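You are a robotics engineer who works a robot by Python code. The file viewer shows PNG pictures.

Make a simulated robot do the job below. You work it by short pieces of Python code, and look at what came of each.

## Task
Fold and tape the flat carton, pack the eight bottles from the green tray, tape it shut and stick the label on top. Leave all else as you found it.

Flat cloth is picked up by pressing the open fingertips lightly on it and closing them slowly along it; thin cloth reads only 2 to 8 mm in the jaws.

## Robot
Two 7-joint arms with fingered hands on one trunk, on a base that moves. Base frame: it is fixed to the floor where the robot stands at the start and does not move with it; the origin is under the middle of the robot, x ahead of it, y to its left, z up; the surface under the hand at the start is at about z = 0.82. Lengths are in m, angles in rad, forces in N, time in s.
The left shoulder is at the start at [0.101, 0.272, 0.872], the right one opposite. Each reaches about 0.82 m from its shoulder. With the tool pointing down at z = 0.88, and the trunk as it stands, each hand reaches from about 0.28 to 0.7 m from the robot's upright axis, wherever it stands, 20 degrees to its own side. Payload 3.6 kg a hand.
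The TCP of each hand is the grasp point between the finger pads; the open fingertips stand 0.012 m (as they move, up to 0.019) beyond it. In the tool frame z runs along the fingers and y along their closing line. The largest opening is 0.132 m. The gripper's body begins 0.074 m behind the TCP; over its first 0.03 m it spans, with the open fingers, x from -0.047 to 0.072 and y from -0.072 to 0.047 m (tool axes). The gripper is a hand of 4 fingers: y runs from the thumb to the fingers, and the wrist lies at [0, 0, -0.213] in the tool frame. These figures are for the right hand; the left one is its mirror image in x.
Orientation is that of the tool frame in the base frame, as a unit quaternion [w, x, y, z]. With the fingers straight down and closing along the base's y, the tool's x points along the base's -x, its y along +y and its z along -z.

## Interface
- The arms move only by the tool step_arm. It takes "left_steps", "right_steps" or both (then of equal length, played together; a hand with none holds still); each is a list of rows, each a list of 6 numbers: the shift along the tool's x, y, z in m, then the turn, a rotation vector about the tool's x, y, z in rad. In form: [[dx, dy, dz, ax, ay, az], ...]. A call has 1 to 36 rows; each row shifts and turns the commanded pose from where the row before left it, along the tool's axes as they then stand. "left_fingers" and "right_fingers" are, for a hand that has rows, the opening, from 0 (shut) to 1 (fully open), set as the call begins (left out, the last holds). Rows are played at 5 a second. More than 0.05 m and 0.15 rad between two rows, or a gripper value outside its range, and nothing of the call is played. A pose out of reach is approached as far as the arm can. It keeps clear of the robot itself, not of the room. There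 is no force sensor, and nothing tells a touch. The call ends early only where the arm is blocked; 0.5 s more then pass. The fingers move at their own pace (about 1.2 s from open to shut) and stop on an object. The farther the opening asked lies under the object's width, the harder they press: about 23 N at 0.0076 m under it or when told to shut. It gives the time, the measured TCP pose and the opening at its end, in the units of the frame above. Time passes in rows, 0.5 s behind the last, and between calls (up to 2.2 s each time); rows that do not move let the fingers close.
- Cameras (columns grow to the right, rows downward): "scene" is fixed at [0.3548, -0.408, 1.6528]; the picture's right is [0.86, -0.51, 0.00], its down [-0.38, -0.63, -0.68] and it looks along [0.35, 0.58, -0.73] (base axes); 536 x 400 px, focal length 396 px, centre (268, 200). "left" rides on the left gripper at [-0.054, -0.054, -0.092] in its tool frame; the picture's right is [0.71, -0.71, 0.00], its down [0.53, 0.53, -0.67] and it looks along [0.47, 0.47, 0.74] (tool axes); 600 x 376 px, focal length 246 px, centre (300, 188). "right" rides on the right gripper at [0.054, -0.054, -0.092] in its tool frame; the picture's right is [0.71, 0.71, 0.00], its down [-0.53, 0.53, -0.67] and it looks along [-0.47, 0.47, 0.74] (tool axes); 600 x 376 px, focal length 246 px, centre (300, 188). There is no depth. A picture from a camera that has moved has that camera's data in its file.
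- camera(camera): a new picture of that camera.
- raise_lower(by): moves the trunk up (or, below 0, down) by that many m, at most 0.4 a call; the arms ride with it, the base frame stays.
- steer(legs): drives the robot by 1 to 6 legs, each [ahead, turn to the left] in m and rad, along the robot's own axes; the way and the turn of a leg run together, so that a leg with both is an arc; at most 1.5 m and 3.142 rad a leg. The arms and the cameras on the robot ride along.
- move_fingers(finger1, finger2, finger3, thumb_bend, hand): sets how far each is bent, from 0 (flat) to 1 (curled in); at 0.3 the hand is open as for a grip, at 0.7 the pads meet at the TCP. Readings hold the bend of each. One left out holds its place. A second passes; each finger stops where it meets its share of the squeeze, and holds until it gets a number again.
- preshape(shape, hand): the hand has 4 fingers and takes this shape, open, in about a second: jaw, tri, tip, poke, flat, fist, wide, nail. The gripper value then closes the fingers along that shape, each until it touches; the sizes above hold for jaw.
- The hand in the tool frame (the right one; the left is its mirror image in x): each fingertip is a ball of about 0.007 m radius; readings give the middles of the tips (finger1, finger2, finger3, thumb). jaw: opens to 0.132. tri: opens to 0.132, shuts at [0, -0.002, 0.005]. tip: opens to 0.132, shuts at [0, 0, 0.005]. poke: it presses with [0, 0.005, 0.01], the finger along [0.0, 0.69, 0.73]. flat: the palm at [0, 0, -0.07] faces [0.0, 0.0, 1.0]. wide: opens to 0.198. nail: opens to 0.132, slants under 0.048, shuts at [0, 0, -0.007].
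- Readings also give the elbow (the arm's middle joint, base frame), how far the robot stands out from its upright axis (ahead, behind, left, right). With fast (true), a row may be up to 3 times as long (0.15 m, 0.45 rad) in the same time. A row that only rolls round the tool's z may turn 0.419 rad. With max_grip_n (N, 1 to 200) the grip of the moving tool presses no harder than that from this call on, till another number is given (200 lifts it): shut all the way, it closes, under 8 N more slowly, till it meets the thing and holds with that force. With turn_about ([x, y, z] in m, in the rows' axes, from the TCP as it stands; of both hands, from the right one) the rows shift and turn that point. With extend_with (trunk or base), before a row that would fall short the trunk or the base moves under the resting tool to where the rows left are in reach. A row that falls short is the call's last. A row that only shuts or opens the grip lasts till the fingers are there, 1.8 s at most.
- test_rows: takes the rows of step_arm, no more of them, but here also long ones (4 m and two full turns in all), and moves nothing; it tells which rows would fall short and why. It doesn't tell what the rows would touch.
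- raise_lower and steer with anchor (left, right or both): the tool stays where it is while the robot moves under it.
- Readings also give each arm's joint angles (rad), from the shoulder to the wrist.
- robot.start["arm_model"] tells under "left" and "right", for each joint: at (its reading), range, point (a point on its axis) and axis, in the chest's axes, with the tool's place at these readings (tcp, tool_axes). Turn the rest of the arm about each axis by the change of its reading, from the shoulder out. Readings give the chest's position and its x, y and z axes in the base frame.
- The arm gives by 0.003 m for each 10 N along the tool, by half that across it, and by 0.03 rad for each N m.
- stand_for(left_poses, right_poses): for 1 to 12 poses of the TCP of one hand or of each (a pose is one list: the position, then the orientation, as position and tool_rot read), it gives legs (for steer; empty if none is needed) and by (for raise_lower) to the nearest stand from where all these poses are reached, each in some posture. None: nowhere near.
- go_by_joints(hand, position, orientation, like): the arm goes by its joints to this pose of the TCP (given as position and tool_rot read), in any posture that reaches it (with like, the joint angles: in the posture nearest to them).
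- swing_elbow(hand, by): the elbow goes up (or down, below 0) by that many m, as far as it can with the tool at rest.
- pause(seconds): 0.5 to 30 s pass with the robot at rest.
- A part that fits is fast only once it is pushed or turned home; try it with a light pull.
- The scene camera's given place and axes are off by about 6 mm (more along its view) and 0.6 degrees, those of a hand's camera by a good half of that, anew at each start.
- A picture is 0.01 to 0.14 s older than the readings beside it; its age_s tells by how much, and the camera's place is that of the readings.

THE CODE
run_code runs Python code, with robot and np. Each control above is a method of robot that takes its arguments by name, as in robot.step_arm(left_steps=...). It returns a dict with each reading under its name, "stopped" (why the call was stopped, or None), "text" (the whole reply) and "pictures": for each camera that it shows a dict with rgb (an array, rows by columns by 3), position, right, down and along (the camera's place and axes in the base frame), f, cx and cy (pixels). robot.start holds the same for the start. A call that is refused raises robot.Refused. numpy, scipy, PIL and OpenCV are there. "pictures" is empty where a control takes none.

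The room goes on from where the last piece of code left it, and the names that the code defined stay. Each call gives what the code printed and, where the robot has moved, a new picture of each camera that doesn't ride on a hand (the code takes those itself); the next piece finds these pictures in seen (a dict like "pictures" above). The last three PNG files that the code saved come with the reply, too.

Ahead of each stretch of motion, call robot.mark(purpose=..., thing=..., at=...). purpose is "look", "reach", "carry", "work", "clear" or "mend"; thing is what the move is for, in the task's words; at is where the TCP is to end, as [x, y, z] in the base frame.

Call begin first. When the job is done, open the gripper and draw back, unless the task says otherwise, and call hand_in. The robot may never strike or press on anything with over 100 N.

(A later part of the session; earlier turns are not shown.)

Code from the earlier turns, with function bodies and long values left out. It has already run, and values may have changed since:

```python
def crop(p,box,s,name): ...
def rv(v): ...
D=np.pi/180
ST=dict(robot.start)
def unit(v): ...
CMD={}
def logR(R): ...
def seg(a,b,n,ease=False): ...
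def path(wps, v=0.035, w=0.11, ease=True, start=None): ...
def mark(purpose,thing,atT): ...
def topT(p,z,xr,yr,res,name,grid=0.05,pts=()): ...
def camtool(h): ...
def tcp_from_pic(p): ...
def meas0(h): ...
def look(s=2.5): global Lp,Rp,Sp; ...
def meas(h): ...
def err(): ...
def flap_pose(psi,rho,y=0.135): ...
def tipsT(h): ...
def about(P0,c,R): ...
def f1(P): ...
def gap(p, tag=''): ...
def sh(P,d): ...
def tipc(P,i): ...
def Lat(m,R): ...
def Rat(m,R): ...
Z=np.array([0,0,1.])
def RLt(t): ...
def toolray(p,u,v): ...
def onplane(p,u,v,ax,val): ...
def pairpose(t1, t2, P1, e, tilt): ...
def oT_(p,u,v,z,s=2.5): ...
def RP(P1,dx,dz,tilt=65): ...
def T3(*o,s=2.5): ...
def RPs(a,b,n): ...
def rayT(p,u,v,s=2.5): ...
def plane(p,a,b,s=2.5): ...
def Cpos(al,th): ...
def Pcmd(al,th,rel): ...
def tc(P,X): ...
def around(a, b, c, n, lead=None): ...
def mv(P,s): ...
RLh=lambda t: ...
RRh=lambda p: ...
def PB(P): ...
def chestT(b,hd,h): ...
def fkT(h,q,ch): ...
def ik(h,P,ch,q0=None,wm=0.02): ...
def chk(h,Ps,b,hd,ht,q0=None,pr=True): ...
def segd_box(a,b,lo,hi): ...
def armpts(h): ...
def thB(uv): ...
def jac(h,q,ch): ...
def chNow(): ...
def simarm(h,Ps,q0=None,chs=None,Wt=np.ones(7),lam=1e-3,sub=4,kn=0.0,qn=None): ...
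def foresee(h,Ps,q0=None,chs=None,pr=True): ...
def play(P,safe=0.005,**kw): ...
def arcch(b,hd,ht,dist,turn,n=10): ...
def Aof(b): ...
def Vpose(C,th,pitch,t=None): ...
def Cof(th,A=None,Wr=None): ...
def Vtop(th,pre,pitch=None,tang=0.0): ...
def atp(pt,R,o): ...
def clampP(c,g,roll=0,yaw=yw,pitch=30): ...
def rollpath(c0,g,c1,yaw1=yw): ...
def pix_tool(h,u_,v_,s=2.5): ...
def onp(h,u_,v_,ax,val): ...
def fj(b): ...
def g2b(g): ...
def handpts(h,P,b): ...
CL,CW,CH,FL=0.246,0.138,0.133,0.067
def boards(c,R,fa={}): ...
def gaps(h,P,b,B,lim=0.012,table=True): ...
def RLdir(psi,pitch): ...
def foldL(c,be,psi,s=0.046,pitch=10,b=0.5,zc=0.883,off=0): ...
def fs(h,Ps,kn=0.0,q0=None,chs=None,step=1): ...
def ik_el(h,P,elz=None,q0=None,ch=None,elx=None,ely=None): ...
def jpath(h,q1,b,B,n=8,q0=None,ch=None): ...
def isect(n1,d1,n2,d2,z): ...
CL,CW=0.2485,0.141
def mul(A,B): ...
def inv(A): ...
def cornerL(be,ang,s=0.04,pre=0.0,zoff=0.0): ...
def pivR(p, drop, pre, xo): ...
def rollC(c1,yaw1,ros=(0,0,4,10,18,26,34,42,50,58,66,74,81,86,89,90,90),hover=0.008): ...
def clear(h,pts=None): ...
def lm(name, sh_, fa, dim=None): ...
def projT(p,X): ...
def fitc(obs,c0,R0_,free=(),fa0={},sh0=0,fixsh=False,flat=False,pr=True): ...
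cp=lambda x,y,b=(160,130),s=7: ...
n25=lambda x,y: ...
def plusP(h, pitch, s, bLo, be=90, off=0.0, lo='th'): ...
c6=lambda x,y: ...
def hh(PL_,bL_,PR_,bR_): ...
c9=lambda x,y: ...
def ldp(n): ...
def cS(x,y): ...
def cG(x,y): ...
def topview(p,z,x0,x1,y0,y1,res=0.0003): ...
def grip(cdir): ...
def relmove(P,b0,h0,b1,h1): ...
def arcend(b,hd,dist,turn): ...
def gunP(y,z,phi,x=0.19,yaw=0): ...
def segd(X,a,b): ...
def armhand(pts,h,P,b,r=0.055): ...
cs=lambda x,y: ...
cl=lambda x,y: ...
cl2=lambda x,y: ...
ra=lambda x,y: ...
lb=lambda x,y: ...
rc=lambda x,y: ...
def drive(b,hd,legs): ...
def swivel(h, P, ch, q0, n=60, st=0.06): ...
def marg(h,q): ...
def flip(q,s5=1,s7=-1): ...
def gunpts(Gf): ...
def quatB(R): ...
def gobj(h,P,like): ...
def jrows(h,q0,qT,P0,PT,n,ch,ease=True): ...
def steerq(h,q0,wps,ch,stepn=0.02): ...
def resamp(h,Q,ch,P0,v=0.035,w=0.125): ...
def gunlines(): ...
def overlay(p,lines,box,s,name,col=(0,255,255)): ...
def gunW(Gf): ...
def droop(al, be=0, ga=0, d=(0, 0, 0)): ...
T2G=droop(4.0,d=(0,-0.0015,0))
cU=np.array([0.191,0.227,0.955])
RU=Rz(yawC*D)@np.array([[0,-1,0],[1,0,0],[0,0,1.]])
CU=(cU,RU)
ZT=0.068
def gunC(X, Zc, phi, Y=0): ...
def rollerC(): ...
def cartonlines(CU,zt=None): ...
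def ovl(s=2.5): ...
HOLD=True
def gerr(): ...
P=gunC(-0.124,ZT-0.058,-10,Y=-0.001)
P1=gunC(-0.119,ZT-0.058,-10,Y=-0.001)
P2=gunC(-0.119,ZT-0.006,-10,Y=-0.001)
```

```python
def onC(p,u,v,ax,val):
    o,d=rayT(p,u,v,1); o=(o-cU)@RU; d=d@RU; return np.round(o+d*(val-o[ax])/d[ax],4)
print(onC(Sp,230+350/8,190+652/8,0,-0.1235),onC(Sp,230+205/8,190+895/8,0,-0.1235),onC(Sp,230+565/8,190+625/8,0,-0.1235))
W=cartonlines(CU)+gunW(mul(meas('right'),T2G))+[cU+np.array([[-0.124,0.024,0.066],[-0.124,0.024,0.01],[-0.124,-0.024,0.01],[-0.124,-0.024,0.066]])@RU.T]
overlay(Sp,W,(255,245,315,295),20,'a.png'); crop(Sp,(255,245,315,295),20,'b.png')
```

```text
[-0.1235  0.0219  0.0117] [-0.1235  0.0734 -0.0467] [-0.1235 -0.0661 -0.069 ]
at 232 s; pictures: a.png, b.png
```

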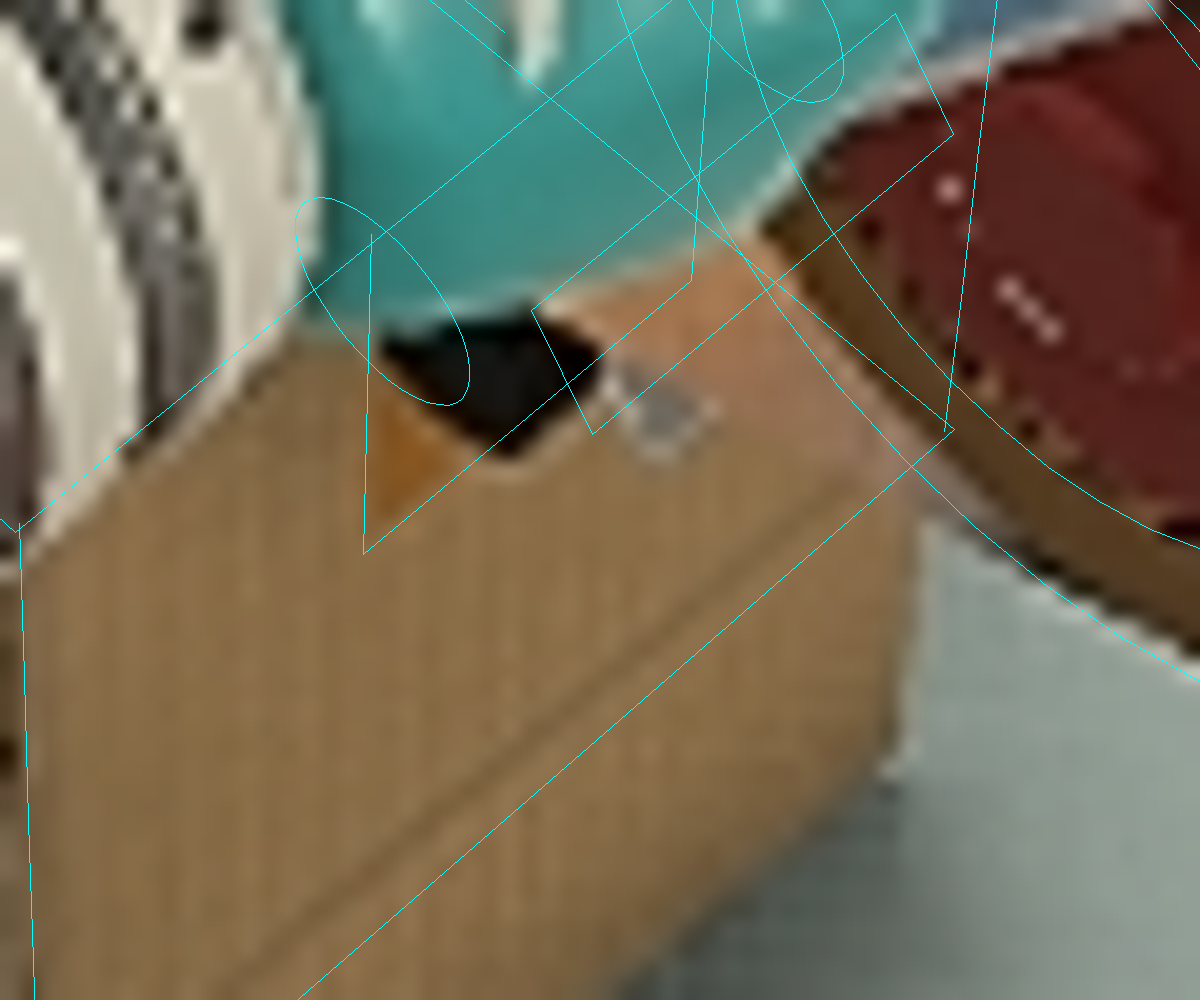

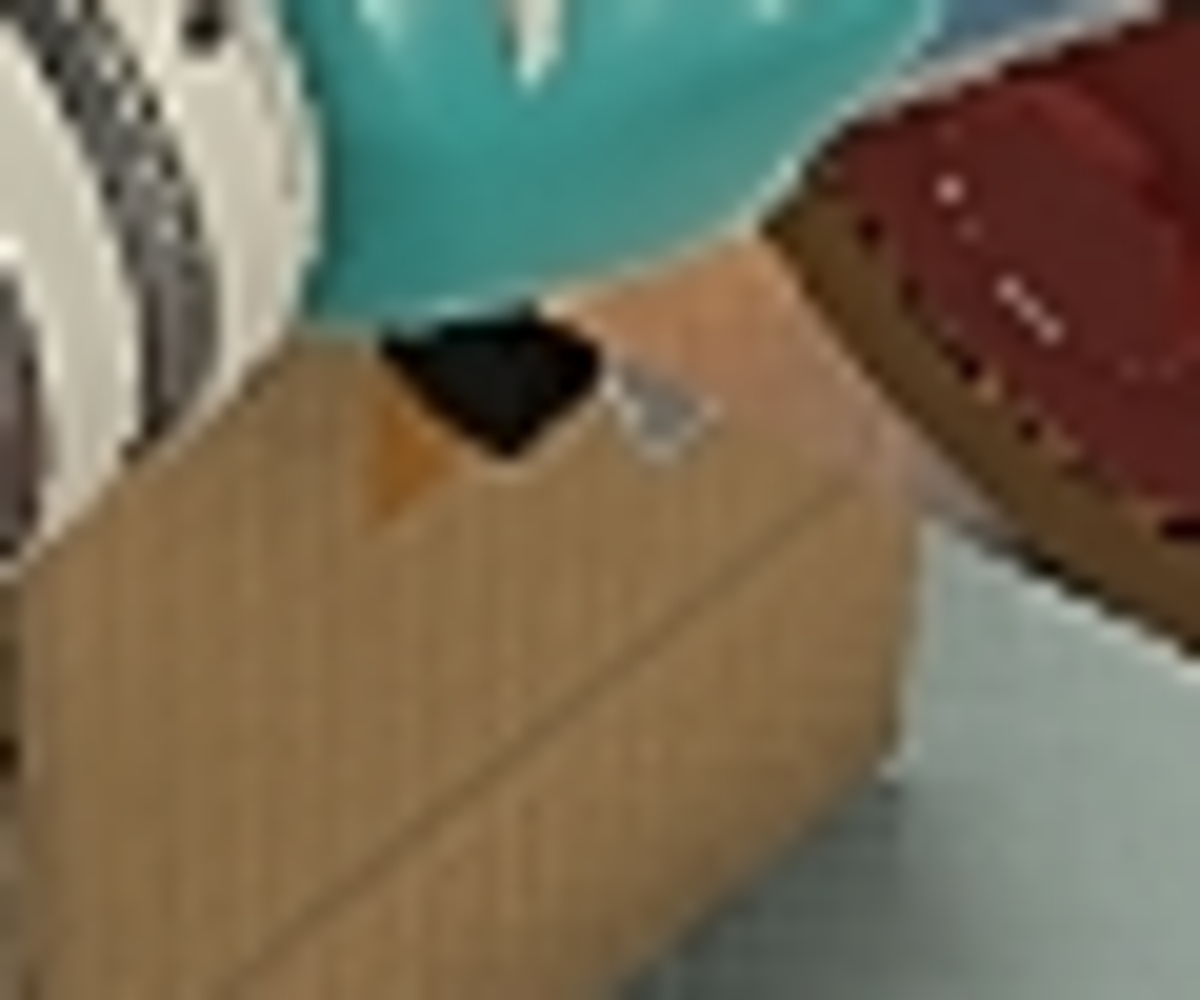

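```python
W_=[gunC(-0.121,0.070,-10,Y=-0.001),gunC(-0.120,0.077,-10,Y=-0.001),gunC(-0.112,0.079,-10,Y=-0.001),gunC(-0.10,0.078,-10,Y=-0.001)]
Pe=gunC(-0.03,0.077,-10,Y=-0.001)
mark('work','tape',Pe[0])
play({'right':W_+seg(W_[-1],Pe,7)}); gerr(); look(); crop(Sp,(170,150,370,330),6,'c.png')
```

```text
right elbow z 1.281..1.290 end [-0.13 -0.15  1.29] q [ 1.79  1.3  -1.5   2.31  0.32 -1.24 -2.  ] min|q6| 0.93 margin 0.20 (j4) err 0.000 {}
roller (array([-0.0274,  0.0006,  0.0808]), -10.4, array([ 0.003, -1.   , -0.001])) cmd [-0.03  -0.001  0.077] defl mm [2.6 1.6 3.8] rot [ 0.001 -0.008  0.003] bend [0.61, 0.62, 0.62, 0.61] q [ 1.86  1.31 -1.56  2.32  0.34 -1.23 -1.97]
left tips [[0.0555, 0.0374, 0.0775], [0.0549, -0.0375, 0.0766]] defl [1.2 0.4 8.8]
at 235 s; pictures: scene, a.png, b.png, c.png
```

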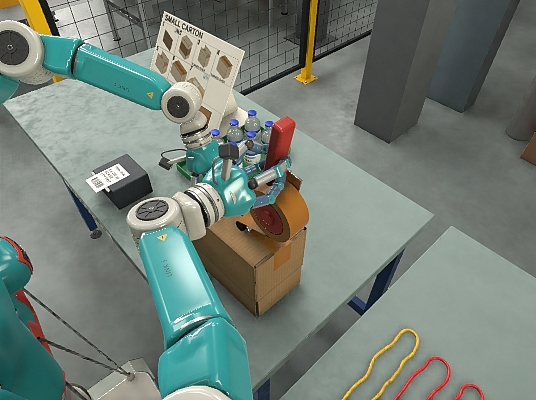

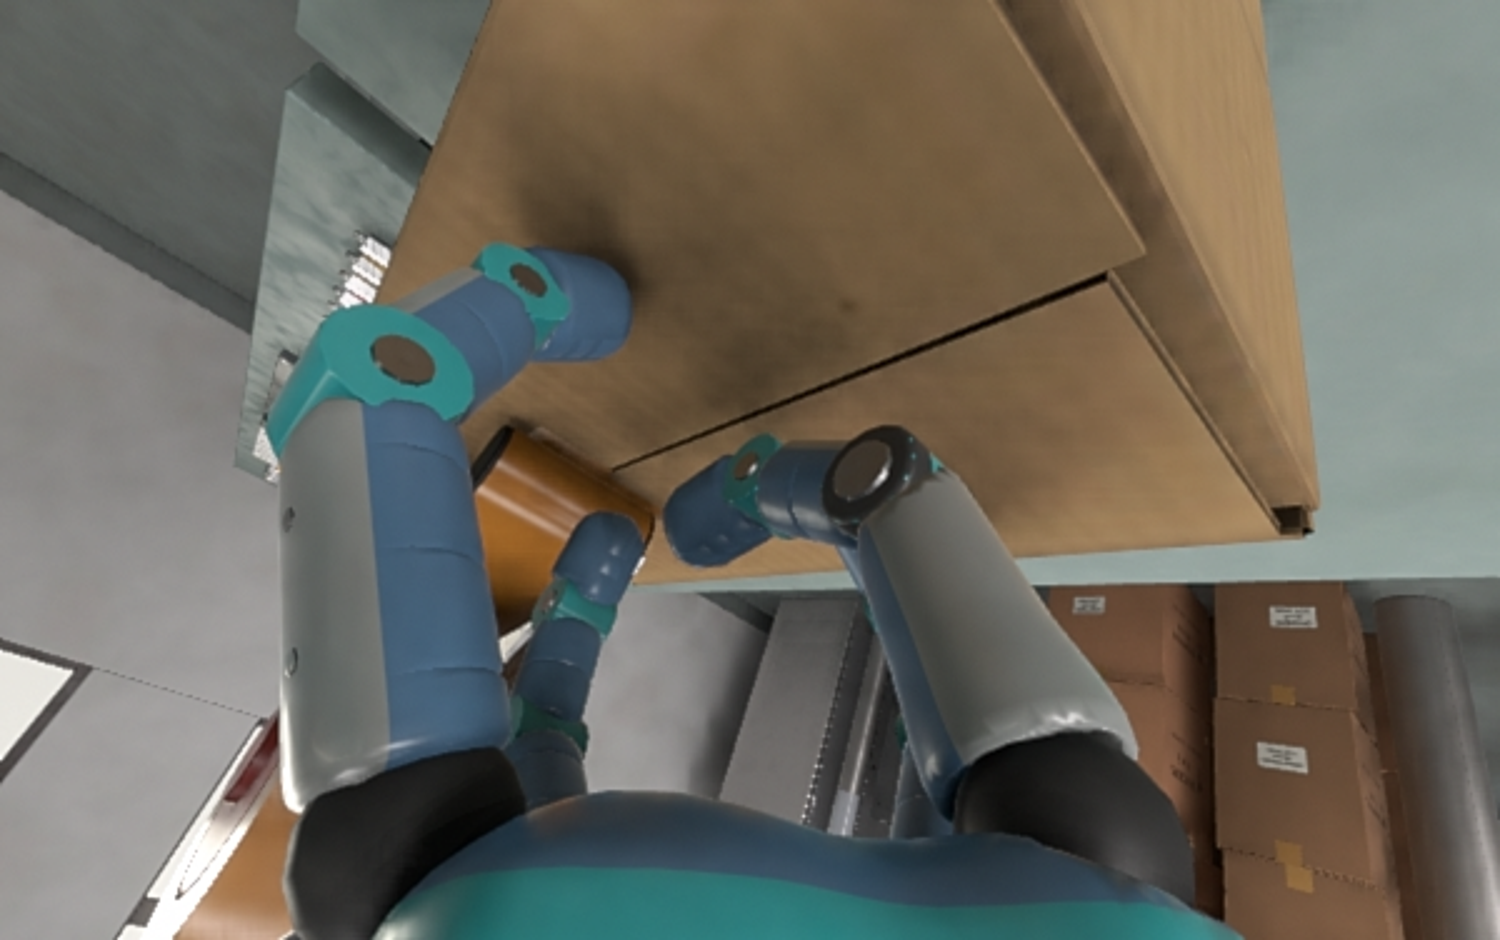

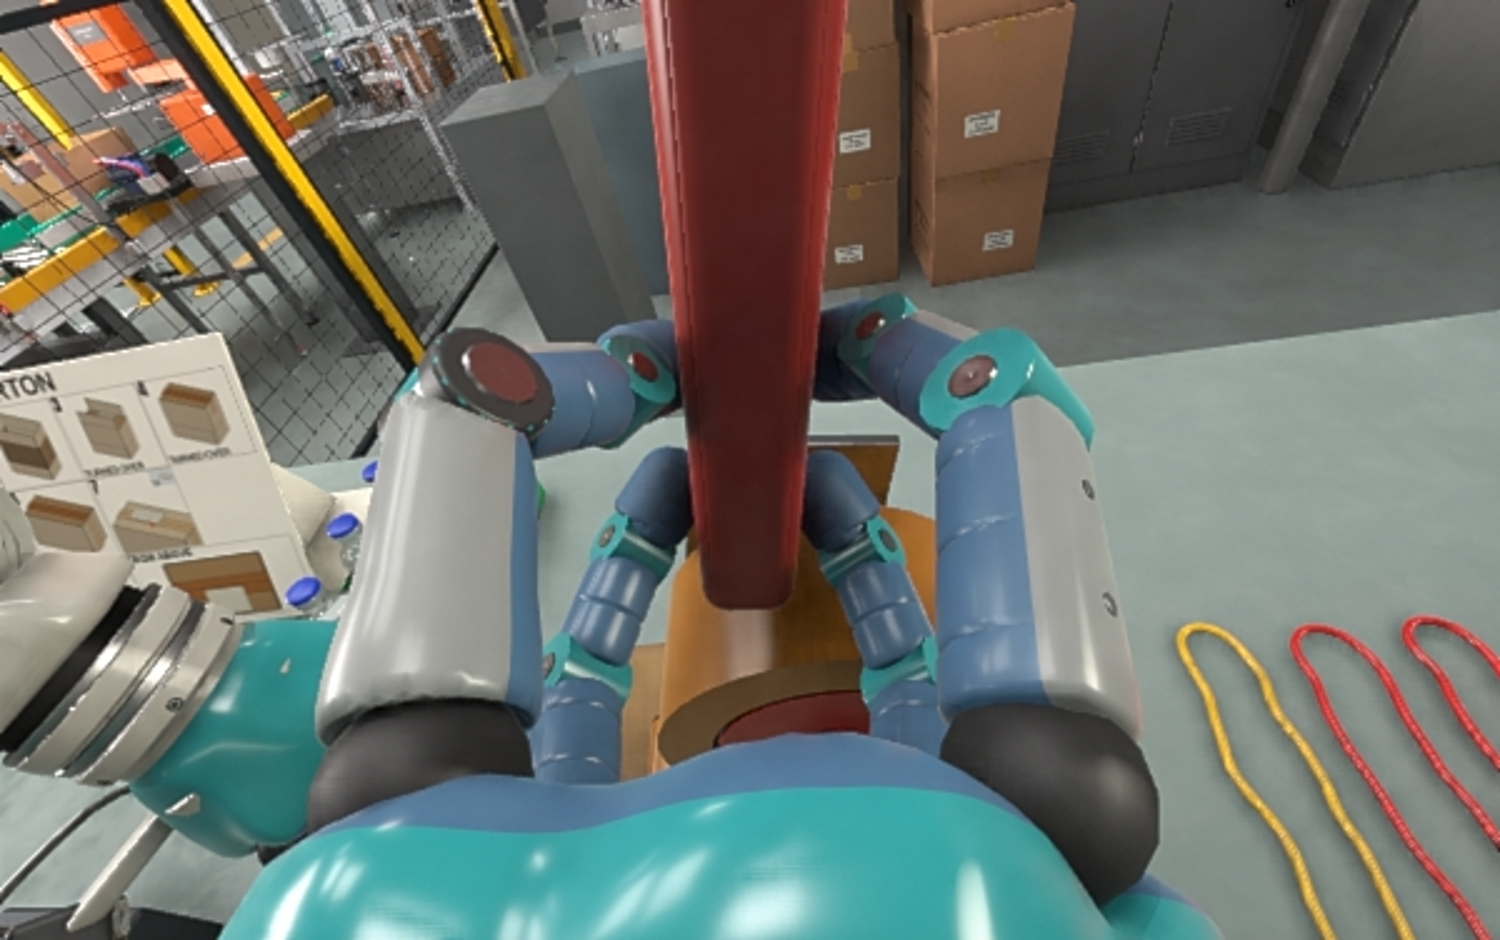

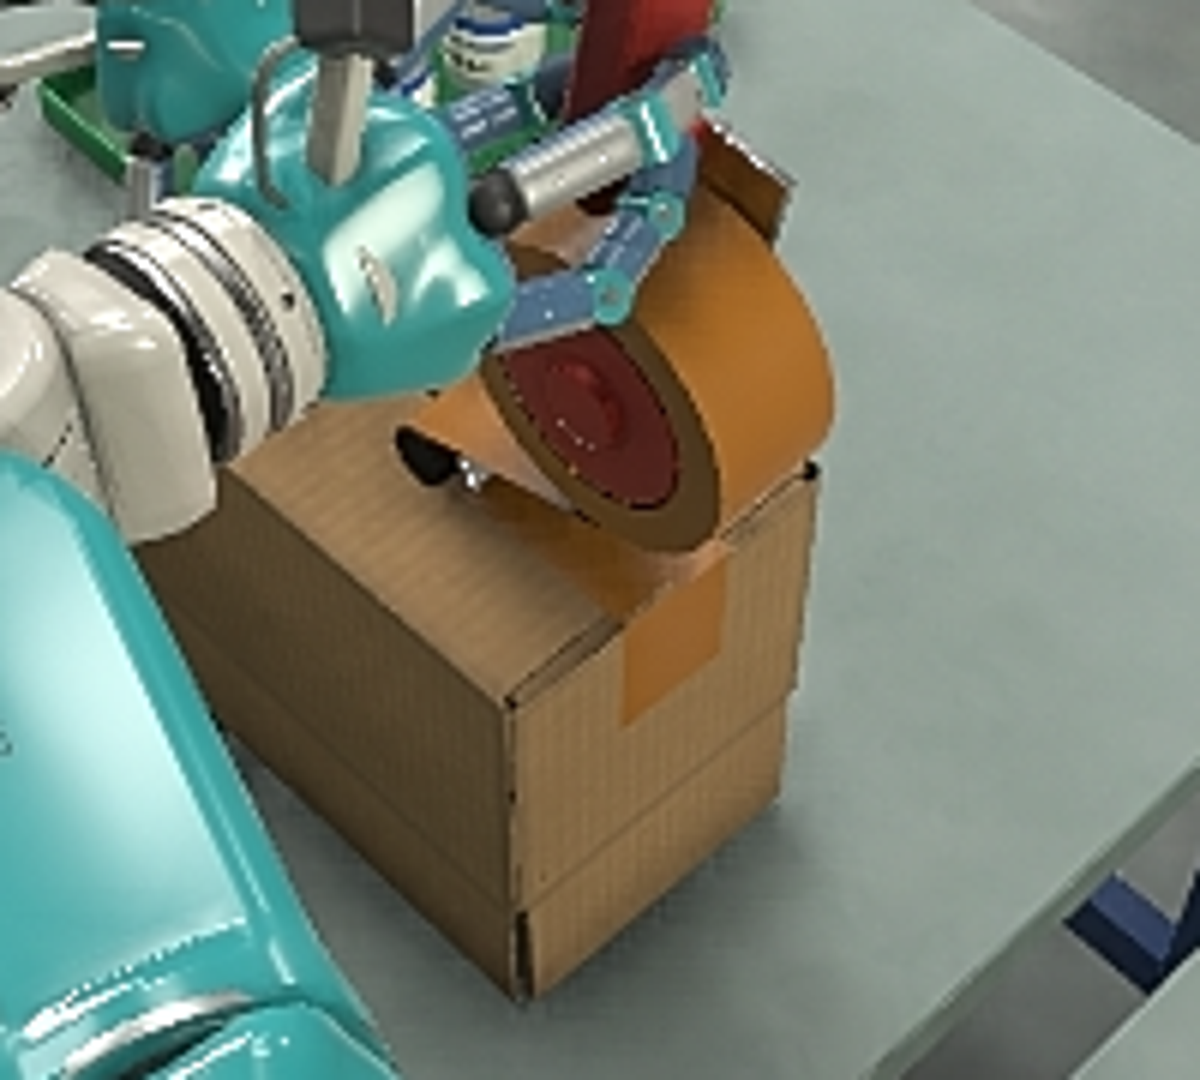

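```python
def segseg(a,b,c,d):
    X=np.linspace(a,b,12); return segd(X,c,d).min()
def armarm(pl,pr): return min(segseg(pl[i],pl[j],pr[k],pr[l]) for i,j in((1,3),(3,5),(5,6)) for k,l in((1,3),(3,5),(5,6)))-0.11
def gunhand(PR,PL,bL):
    X,Rr,N=gunpts(mul(PR,T2G)); Y,Ry_,M=handpts('left',PL,bL); d=np.linalg.norm(X[:,None]-Y[None],axis=2)-Rr[:,None]-Ry_[None]; i,j=np.unravel_index(d.argmin(),d.shape); return round(float(d[i,j]),3),N[i],M[j]
def nearP(X,yaw,pitch,b13=0.3,Y=0.05,dz=0.0):
    z=np.array([-np.sin(yaw*D)*np.cos(pitch*D),-np.cos(yaw*D)*np.cos(pitch*D),-np.sin(pitch*D)]); up=unit(Z-z*z[2]); R=np.stack([np.cross(up,z),up,z],1)
    return mul(CU,(np.array([X,Y,ZT+0.008+dz])-z*0.005,R))
def endrows(x0):
    K=[gunC(x0,0.077,-10),gunC(0.10,0.077,0),gunC(0.124,0.077,15),gunC(0.136,0.066,35),gunC(0.136,-0.012,56),gunC(0.145,-0.01,30)]
    return path({'right':K},v=0.02,w=0.1,ease=False)['right']
ER=endrows(-0.02); oR=simarm('right',ER)
for X,yaw,pitch in [(0.03,0,12),(0.03,0,3),(-0.03,0,12),(0.06,0,5)]:
    PN=nearP(X,yaw,pitch); mid=(np.array([0.15,0.33,1.09]),CMD['left'][1]@rv(0.3*logR(CMD['left'][1].T@PN[1])))
    Pl=path({'left':[sh(CMD['left'],[0,0.005,0.03]),mid,sh(PN,[0,0,0.03]),PN]},v=0.025,w=0.12,ease=False)['left']
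    oL=simarm('left',Pl); print((X,yaw,pitch),len(Pl),'q',np.round(oL[-1][0],2),'elb',np.round(oL[-1][1][3],2),'minq6 %.2f'%min(abs(o[0][5]) for o in oL),'armarm',np.round([armarm(oL[-1][1],o[1]) for o in oR[::3]],2),'during',round(min(armarm(o[1],oR[0][1]) for o in oL),3))
    sw=swivel('left',PN,chNow(),oL[-1][0],n=20,st=0.15)
    for q,p,e in sw[::4]: print('      ',np.round(q,2),np.round(p[3],2),'m %.2f'%marg('left',q).min(),'aa %.3f'%min(armarm(p,o[1]) for o in oR))
```

```text
(0.03, 0, 12) 20 q [ 2.76 -0.4  -2.35  1.62  1.38 -0.94  2.77] elb [-0.2   0.36  1.32] minq6 0.07 armarm [ 0.09  0.05  0.02  0.01  0.02  0.01  0.   -0.01 -0.04 -0.01] during 0.071
       [ 3.87 -1.07 -2.27  1.56  3.32 -0.19  1.58] [-0.34  0.33  1.14] m -0.90 aa 0.034
       [ 3.69 -1.02 -2.36  1.56  2.89 -0.2   1.95] [-0.34  0.32  1.16] m -0.73 aa 0.028
       [ 3.53 -0.96 -2.43  1.57  2.46 -0.23  2.32] [-0.33  0.32  1.18] m -0.56 aa 0.020
       [ 3.33 -0.86 -2.48  1.58  2.03 -0.35  2.63] [-0.32  0.32  1.21] m -0.46 aa 0.006
       [ 3.05 -0.66 -2.46  1.6   1.66 -0.6   2.79] [-0.28  0.33  1.27] m -0.26 aa -0.015
       [ 2.75 -0.42 -2.35  1.62  1.37 -0.95  2.77] [-0.2   0.36  1.31] m -0.02 aa -0.032
       [ 2.46 -0.21 -2.17  1.63  1.12 -1.29  2.64] [-0.12  0.4   1.32] m 0.19 aa -0.072
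       [ 2.16 -0.05 -1.96  1.64  0.85 -1.59  2.45] [-0.05  0.45  1.28] m 0.35 aa -0.103
       [ 1.86  0.03 -1.73  1.65  0.54 -1.8   2.19] [-0.01  0.49  1.22] m 0.20 aa -0.103
       [ 1.58  0.05 -1.51  1.65  0.2  -1.92  1.88] [0.01 0.52 1.14] m 0.09 aa -0.105
       [ 1.31 -0.   -1.29  1.64 -0.16 -1.92  1.56] [-0.01  0.53  1.06] m 0.08 aa -0.078
(0.03, 0, 3) 20 q [ 2.61 -0.4  -2.32  1.58  1.23 -1.23  2.81] elb [-0.17  0.36  1.3 ] minq6 0.01 armarm [ 0.1   0.06  0.03  0.01  0.01  0.   -0.   -0.02 -0.04 -0.02] during 0.088
       [ 4.28 -1.13 -1.87  1.5   2.83 -0.27  2.14] [-0.35  0.33  1.1 ] m -1.32 aa 0.066
       [ 3.94 -1.1  -2.12  1.51  2.5  -0.31  2.41] [-0.34  0.33  1.13] m -0.98 aa 0.058
       [ 3.6  -1.03 -2.33  1.53  2.16 -0.4   2.66] [-0.33  0.32  1.16] m -0.63 aa 0.044
       [ 3.24 -0.88 -2.45  1.55  1.81 -0.59  2.85] [-0.31  0.32  1.2 ] m -0.48 aa 0.021
       [ 2.91 -0.66 -2.44  1.57  1.5  -0.89  2.89] [-0.25  0.33  1.26] m -0.26 aa -0.006
       [ 2.6  -0.42 -2.32  1.58  1.23 -1.23  2.81] [-0.17  0.36  1.29] m -0.02 aa -0.033
       [ 2.31 -0.22 -2.15  1.6   0.95 -1.54  2.65] [-0.09  0.41  1.28] m 0.18 aa -0.080
       [ 2.02 -0.08 -1.94  1.61  0.64 -1.78  2.41] [-0.03  0.46  1.24] m 0.22 aa -0.106
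       [ 1.74 -0.   -1.73  1.61  0.29 -1.93  2.12] [-0.    0.5   1.18] m 0.08 aa -0.105
       [ 1.47  0.01 -1.52  1.61 -0.08 -1.96  1.8 ] [0.   0.52 1.1 ] m 0.05 aa -0.102
       [ 1.19 -0.03 -1.31  1.61 -0.44 -1.88  1.49] [-0.02  0.53  1.03] m 0.13 aa -0.048
(-0.03, 0, 12) 20 q [ 2.6  -0.4  -2.28  1.34  1.42 -1.07  2.52] elb [-0.17  0.36  1.3 ] minq6 0.07 armarm [ 0.05  0.02  0.   -0.    0.   -0.   -0.01 -0.03 -0.06 -0.02] during 0.027
       [ 3.77 -1.16 -2.47  1.26  3.5  -0.43  1.46] [-0.32  0.33  1.12] m -0.80 aa 0.025
       [ 3.48 -1.07 -2.6   1.28  3.1  -0.41  1.75] [-0.32  0.32  1.15] m -0.67 aa 0.013
       [ 3.28 -0.96 -2.62  1.29  2.65 -0.44  2.07] [-0.31  0.32  1.18] m -0.56 aa -0.001
       [ 3.09 -0.82 -2.57  1.31  2.19 -0.56  2.34] [-0.28  0.32  1.22] m -0.42 aa -0.018
       [ 2.86 -0.64 -2.46  1.32  1.77 -0.78  2.5 ] [-0.24  0.33  1.26] m -0.23 aa -0.038
       [ 2.59 -0.44 -2.28  1.33  1.41 -1.08  2.51] [-0.17  0.36  1.29] m -0.04 aa -0.049
       [ 2.31 -0.27 -2.06  1.35  1.09 -1.38  2.41] [-0.1   0.4   1.28] m 0.13 aa -0.077
       [ 2.03 -0.17 -1.82  1.35  0.75 -1.62  2.22] [-0.05  0.43  1.23] m 0.23 aa -0.108
       [ 1.74 -0.13 -1.58  1.36  0.39 -1.78  1.97] [-0.02  0.46  1.17] m 0.22 aa -0.106
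       [ 1.47 -0.16 -1.36  1.35  0.   -1.84  1.69] [-0.03  0.47  1.1 ] m 0.17 aa -0.096
       [ 1.21 -0.24 -1.14  1.35 -0.38 -1.78  1.4 ] [-0.05  0.48  1.03] m 0.16 aa -0.037
(0.06, 0, 5) 20 q [ 2.69 -0.4  -2.36  1.71  1.23 -1.13  2.92] elb [-0.19  0.36  1.31] minq6 0.03 armarm [ 0.12  0.07  0.04  0.01  0.01  0.01  0.   -0.01 -0.03 -0.01] during 0.11
       [ 4.31 -1.11 -1.85  1.64  2.76 -0.15  2.21] [-0.36  0.33  1.11] m -1.34 aa 0.056
       [ 4.06 -1.08 -2.03  1.65  2.38 -0.18  2.55] [-0.35  0.33  1.12] m -1.09 aa 0.055
       [ 3.75 -1.03 -2.23  1.66  2.02 -0.27  2.84] [-0.35  0.32  1.15] m -0.78 aa 0.052
       [ 3.37 -0.9  -2.41  1.68  1.71 -0.46  3.01] [-0.32  0.32  1.2 ] m -0.50 aa 0.032
       [ 3.   -0.67 -2.44  1.7   1.46 -0.78  3.02] [-0.27  0.33  1.26] m -0.27 aa 0.003
       [ 2.69 -0.42 -2.36  1.71  1.23 -1.13  2.92] [-0.19  0.36  1.31] m -0.02 aa -0.029
       [ 2.39 -0.19 -2.2   1.73  0.99 -1.47  2.75] [-0.1   0.41  1.31] m 0.21 aa -0.075
       [ 2.1  -0.02 -2.    1.74  0.72 -1.74  2.52] [-0.04  0.46  1.27] m 0.27 aa -0.104
       [ 1.81  0.08 -1.79  1.75  0.4  -1.92  2.23] [0.   0.51 1.21] m 0.09 aa -0.102
       [ 1.53  0.11 -1.58  1.75  0.05 -1.99  1.9 ] [0.01 0.54 1.13] m 0.02 aa -0.104
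       [ 1.26  0.08 -1.37  1.75 -0.3  -1.95  1.57] [-0.    0.56  1.05] m 0.06 aa -0.063
at 235 s; pictures: none, as the robot has not moved
```

```python
def plusL(p,yaw,pitch):
    z=np.array([np.sin(yaw*D)*np.cos(pitch*D),-np.cos(yaw*D)*np.cos(pitch*D),-np.sin(pitch*D)]); up=unit(Z-z*z[2]); return (np.array(p,float),np.stack([np.cross(up,z),up,z],1))
PS=plusL([0.17,0.67,1.05],8,30)
l1=sh(CMD['left'],[0,0.012,0.035]); l2=(np.array([0.185,0.40,1.085]),CMD['left'][1]@rv(0.2*logR(CMD['left'][1].T@PS[1])))
Pl=seg(CMD['left'],l1,3)+seg(l1,l2,4)+seg(l2,PS,10,True)
Pe=gunC(0.095,0.077,-5,Y=-0.001); Pr=[CMD['right']]*5+seg(CMD['right'],Pe,12,True)
oL=fs('left',Pl,step=4); oR=simarm('right',Pr)
print([round(armarm(a[1],b[1]),2) for a,b in zip(oL,oR)]); print([gunhand(a,b,0.3)[0] for a,b in zip(Pr,Pl)])
B=boards(cU,RU,{'bX+':92,'bX-':92,'bY+':90,'bY-':90}); print([gaps('left',P,[0.5,0.47,0.5,0.8],B,0.02) for P in Pl[2:8]])
print('end',[ (round(armarm(oL[-1][1],o[1]),2),gunhand(P,PS,0.3)[0]) for P,o in list(zip(ER,simarm('right',ER)))[-14::2]])
```

```text
0 [0.19  0.287 1.039] q [ 2.07  0.39 -2.04  1.13 -0.4   0.88  2.29] elb [-0.    0.58  1.31] wr [0.19 0.36 1.18] {} 
4 [0.187 0.348 1.074] q [ 2.11  0.62 -2.03  1.33 -0.4   0.85  2.24] elb [-0.01  0.65  1.34] wr [0.18 0.42 1.21] {} 
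8 [0.183 0.44  1.08 ] q [ 2.06  0.95 -2.02  1.56 -0.4   0.78  2.1 ] elb [-0.04  0.75  1.34] wr [0.18 0.53 1.21] {} 
12 [0.176 0.569 1.063] q [ 1.82  1.33 -1.92  1.65 -0.29  0.84  1.75] elb [-0.09  0.86  1.28] wr [0.16 0.69 1.16] {} 
16 [0.17 0.67 1.05] q [ 1.59  1.49 -1.84  1.5  -0.09  1.05  1.43] elb [-0.13  0.9   1.25] wr [0.15 0.81 1.13] {} 
[np.float64(0.18), np.float64(0.18), np.float64(0.18), np.float64(0.21), np.float64(0.23), np.float64(0.25), np.float64(0.27), np.float64(0.28), np.float64(0.29), np.float64(0.31), np.float64(0.33), np.float64(0.36), np.float64(0.38), np.float64(0.37), np.float64(0.36), np.float64(0.36), np.float64(0.35)]
[0.021, 0.033, 0.045, 0.067, 0.092, 0.113, 0.133, 0.139, 0.15, 0.165, 0.184, 0.205, 0.228, 0.25, 0.27, 0.286, 0.298]
[{}, {}, {}, {}, {}, {}]
end [(np.float64(0.22), 0.199), (np.float64(0.2), 0.162), (np.float64(0.18), 0.12), (np.float64(0.18), 0.076), (np.float64(0.18), 0.036), (np.float64(0.18), 0.082), (np.float64(0.2), 0.13)]
at 235 s; pictures: none, as the robot has not moved
```

```python
mark('clear','long flaps of the carton',Pl[4][0])
play({'left':Pl[:5]}); gerr(); look(); crop(Sp,(170,150,370,330),6,'c.png')
```

```text
left elbow z 1.311..1.339 end [-0.01  0.65  1.34] q [ 2.11  0.62 -2.03  1.33 -0.4   0.85  2.25] min|q6| 0.85 margin 0.53 (j3) err 0.000 {}
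roller (array([-0.0277,  0.0003,  0.0795]), -10.7, array([ 0.002, -1.   , -0.003])) cmd [-0.03  -0.001  0.077] defl mm [2.3 1.3 2.5] rot [ 0.003 -0.012  0.002] bend [0.61, 0.62, 0.62, 0.61] q [ 1.86  1.31 -1.56  2.32  0.34 -1.23 -1.96]
left tips [[0.1191, 0.0343, 0.1141], [0.1192, -0.0334, 0.1145]] defl [1.1 0.3 0.2]
at 236 s; pictures: scene, a.png, b.png, c.png
```

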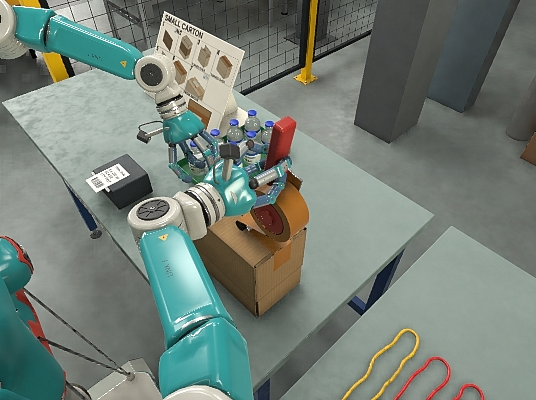

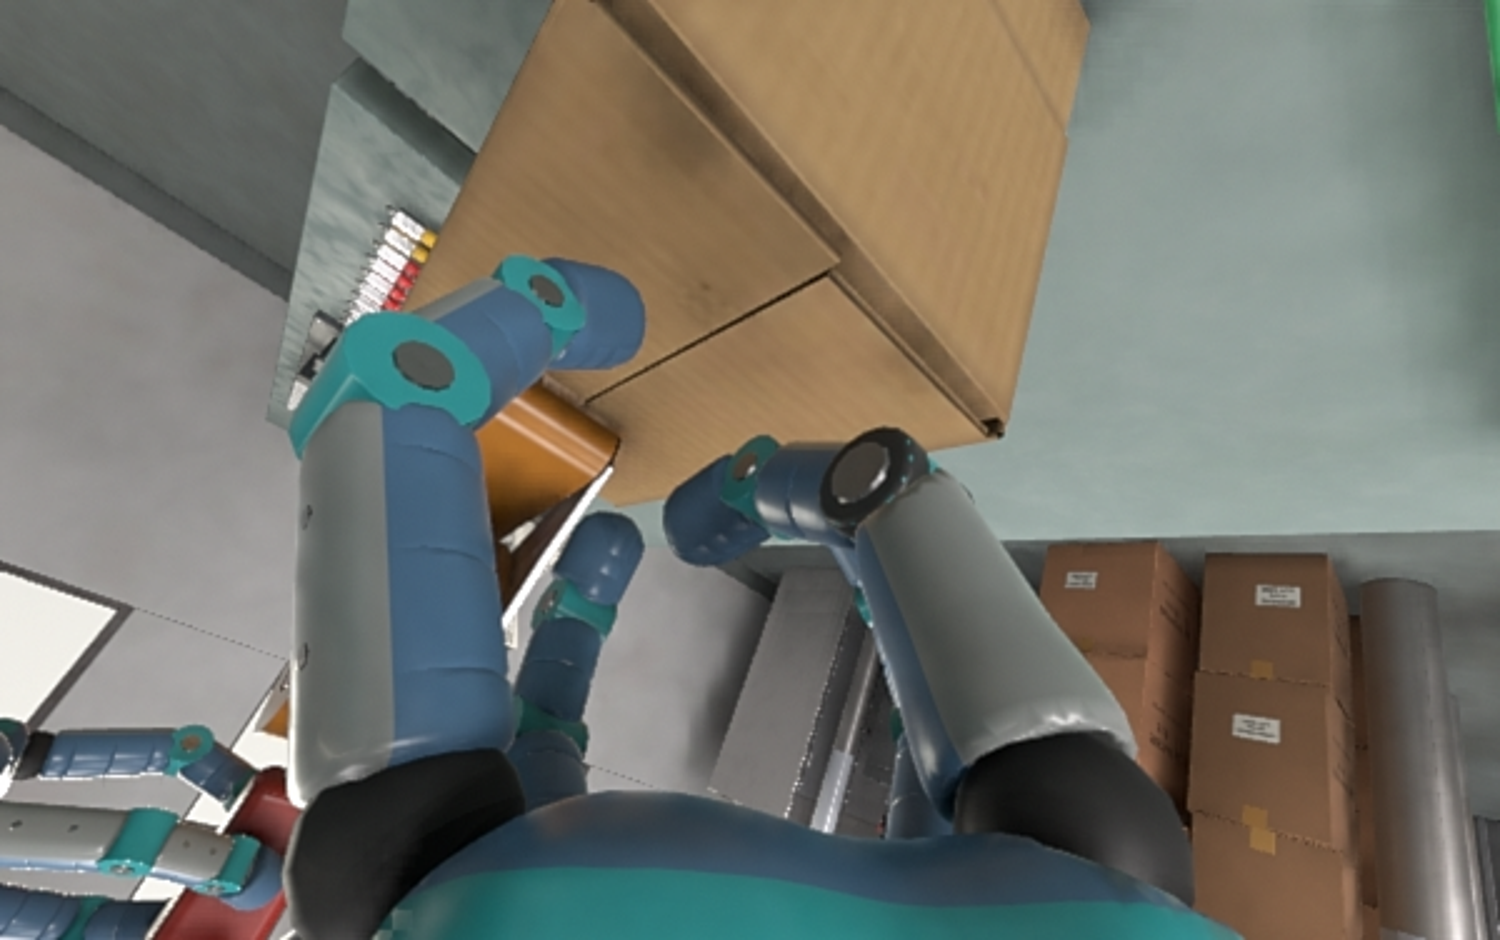

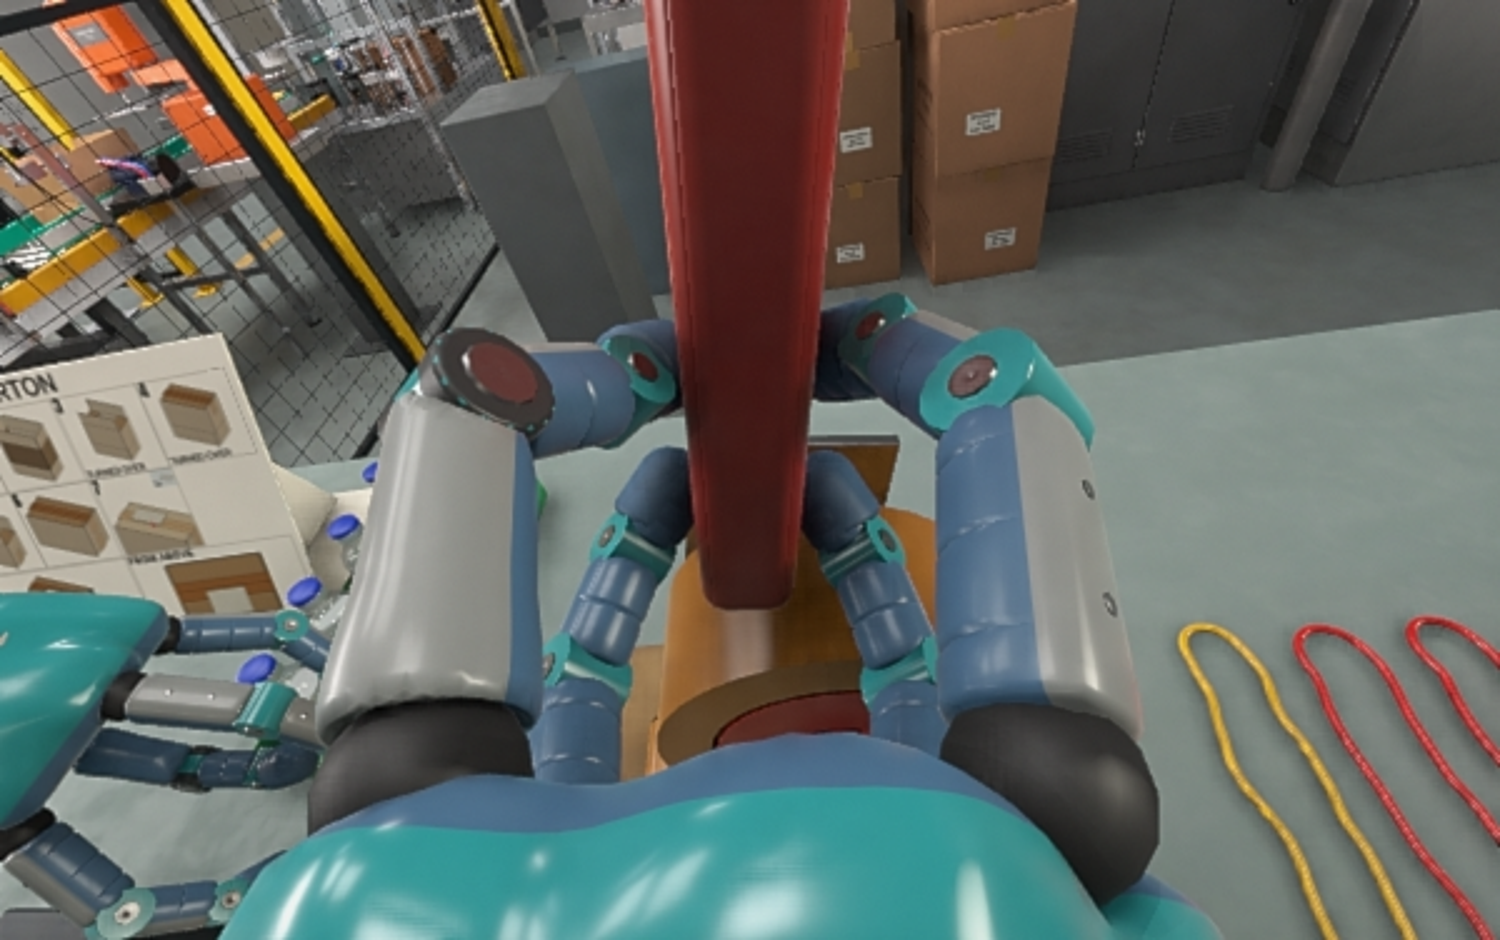

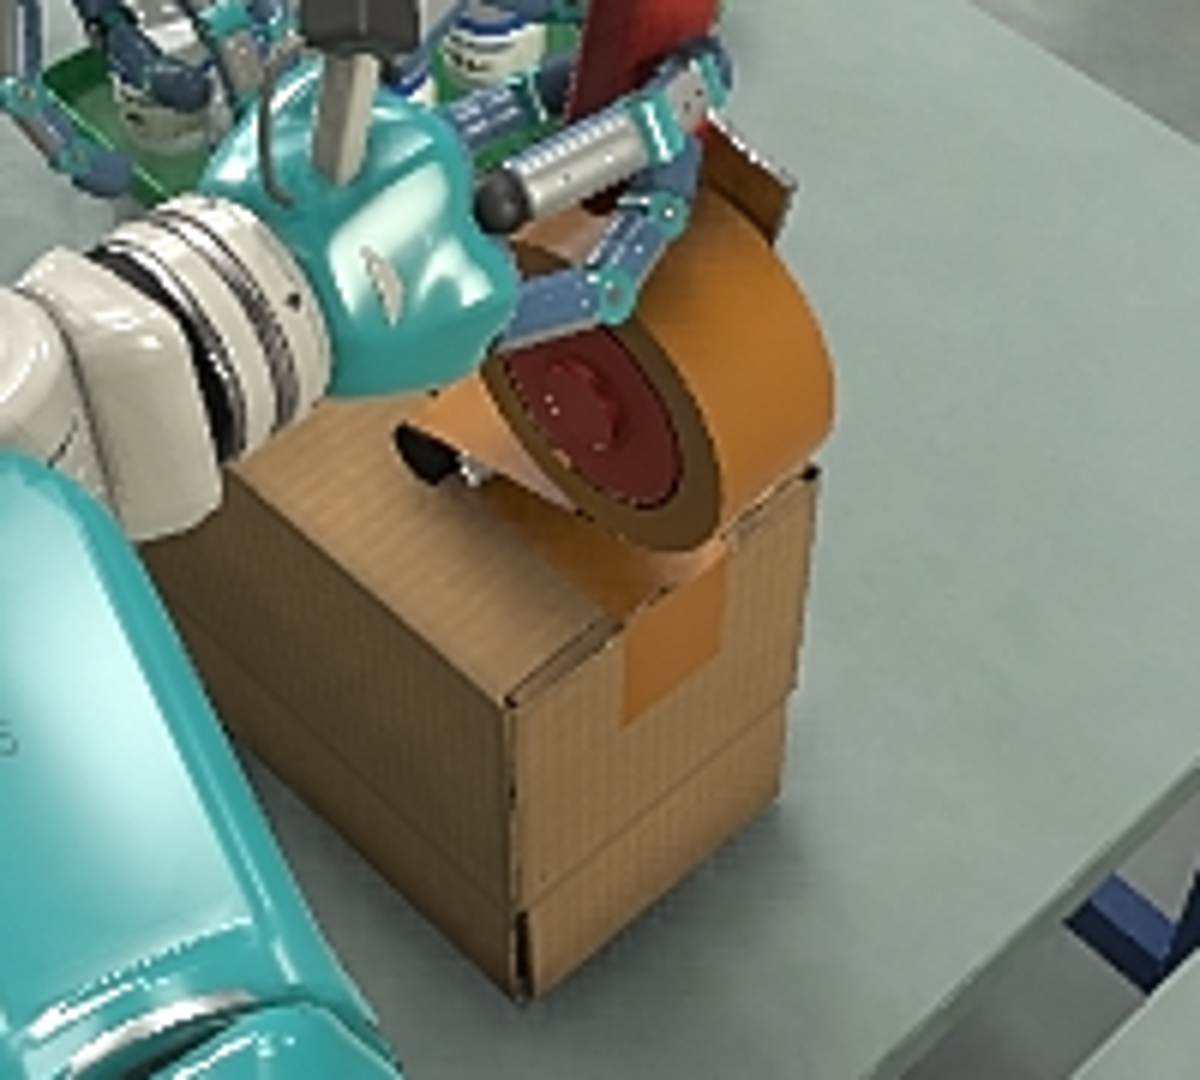

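```python
Pe=gunC(0.098,0.076,-5,Y=-0.001); Pr=seg(CMD['right'],Pe,12,True)
mark('work','tape',Pe[0])
play({'left':Pl[5:],'right':Pr},left_fingers=1.0); gerr(); look(); ovl()
```

```text
left elbow z 1.247..1.346 end [-0.13  0.9   1.25] q [ 1.56  1.5  -1.81  1.51 -0.11  1.05  1.44] min|q6| 0.77 margin 0.53 (j3) err 0.000 {}
  right elbow z 1.301..1.316 end [-0.04 -0.02  1.32] q [ 1.95  0.81 -1.51  2.14  0.43 -1.55 -2.  ] min|q6| 1.25 margin 0.20 (j4) err 0.000 {}
roller (array([ 0.1019, -0.001 ,  0.0802]), -5.8, array([-0.003, -1.   ,  0.003])) cmd [ 0.098 -0.001  0.076] defl mm [3.9 0.  4.2] rot [-0.003 -0.013 -0.003] bend [0.61, 0.62, 0.62, 0.61] q [ 1.99  0.81 -1.54  2.13  0.45 -1.55 -1.96]
left tips [[0.4325, 0.0814, 0.0916], [0.448, -0.0631, 0.0914]] defl [ 0.7  0.8 -1.1]
at 240 s; pictures: scene, a.png, b.png, c.png
```

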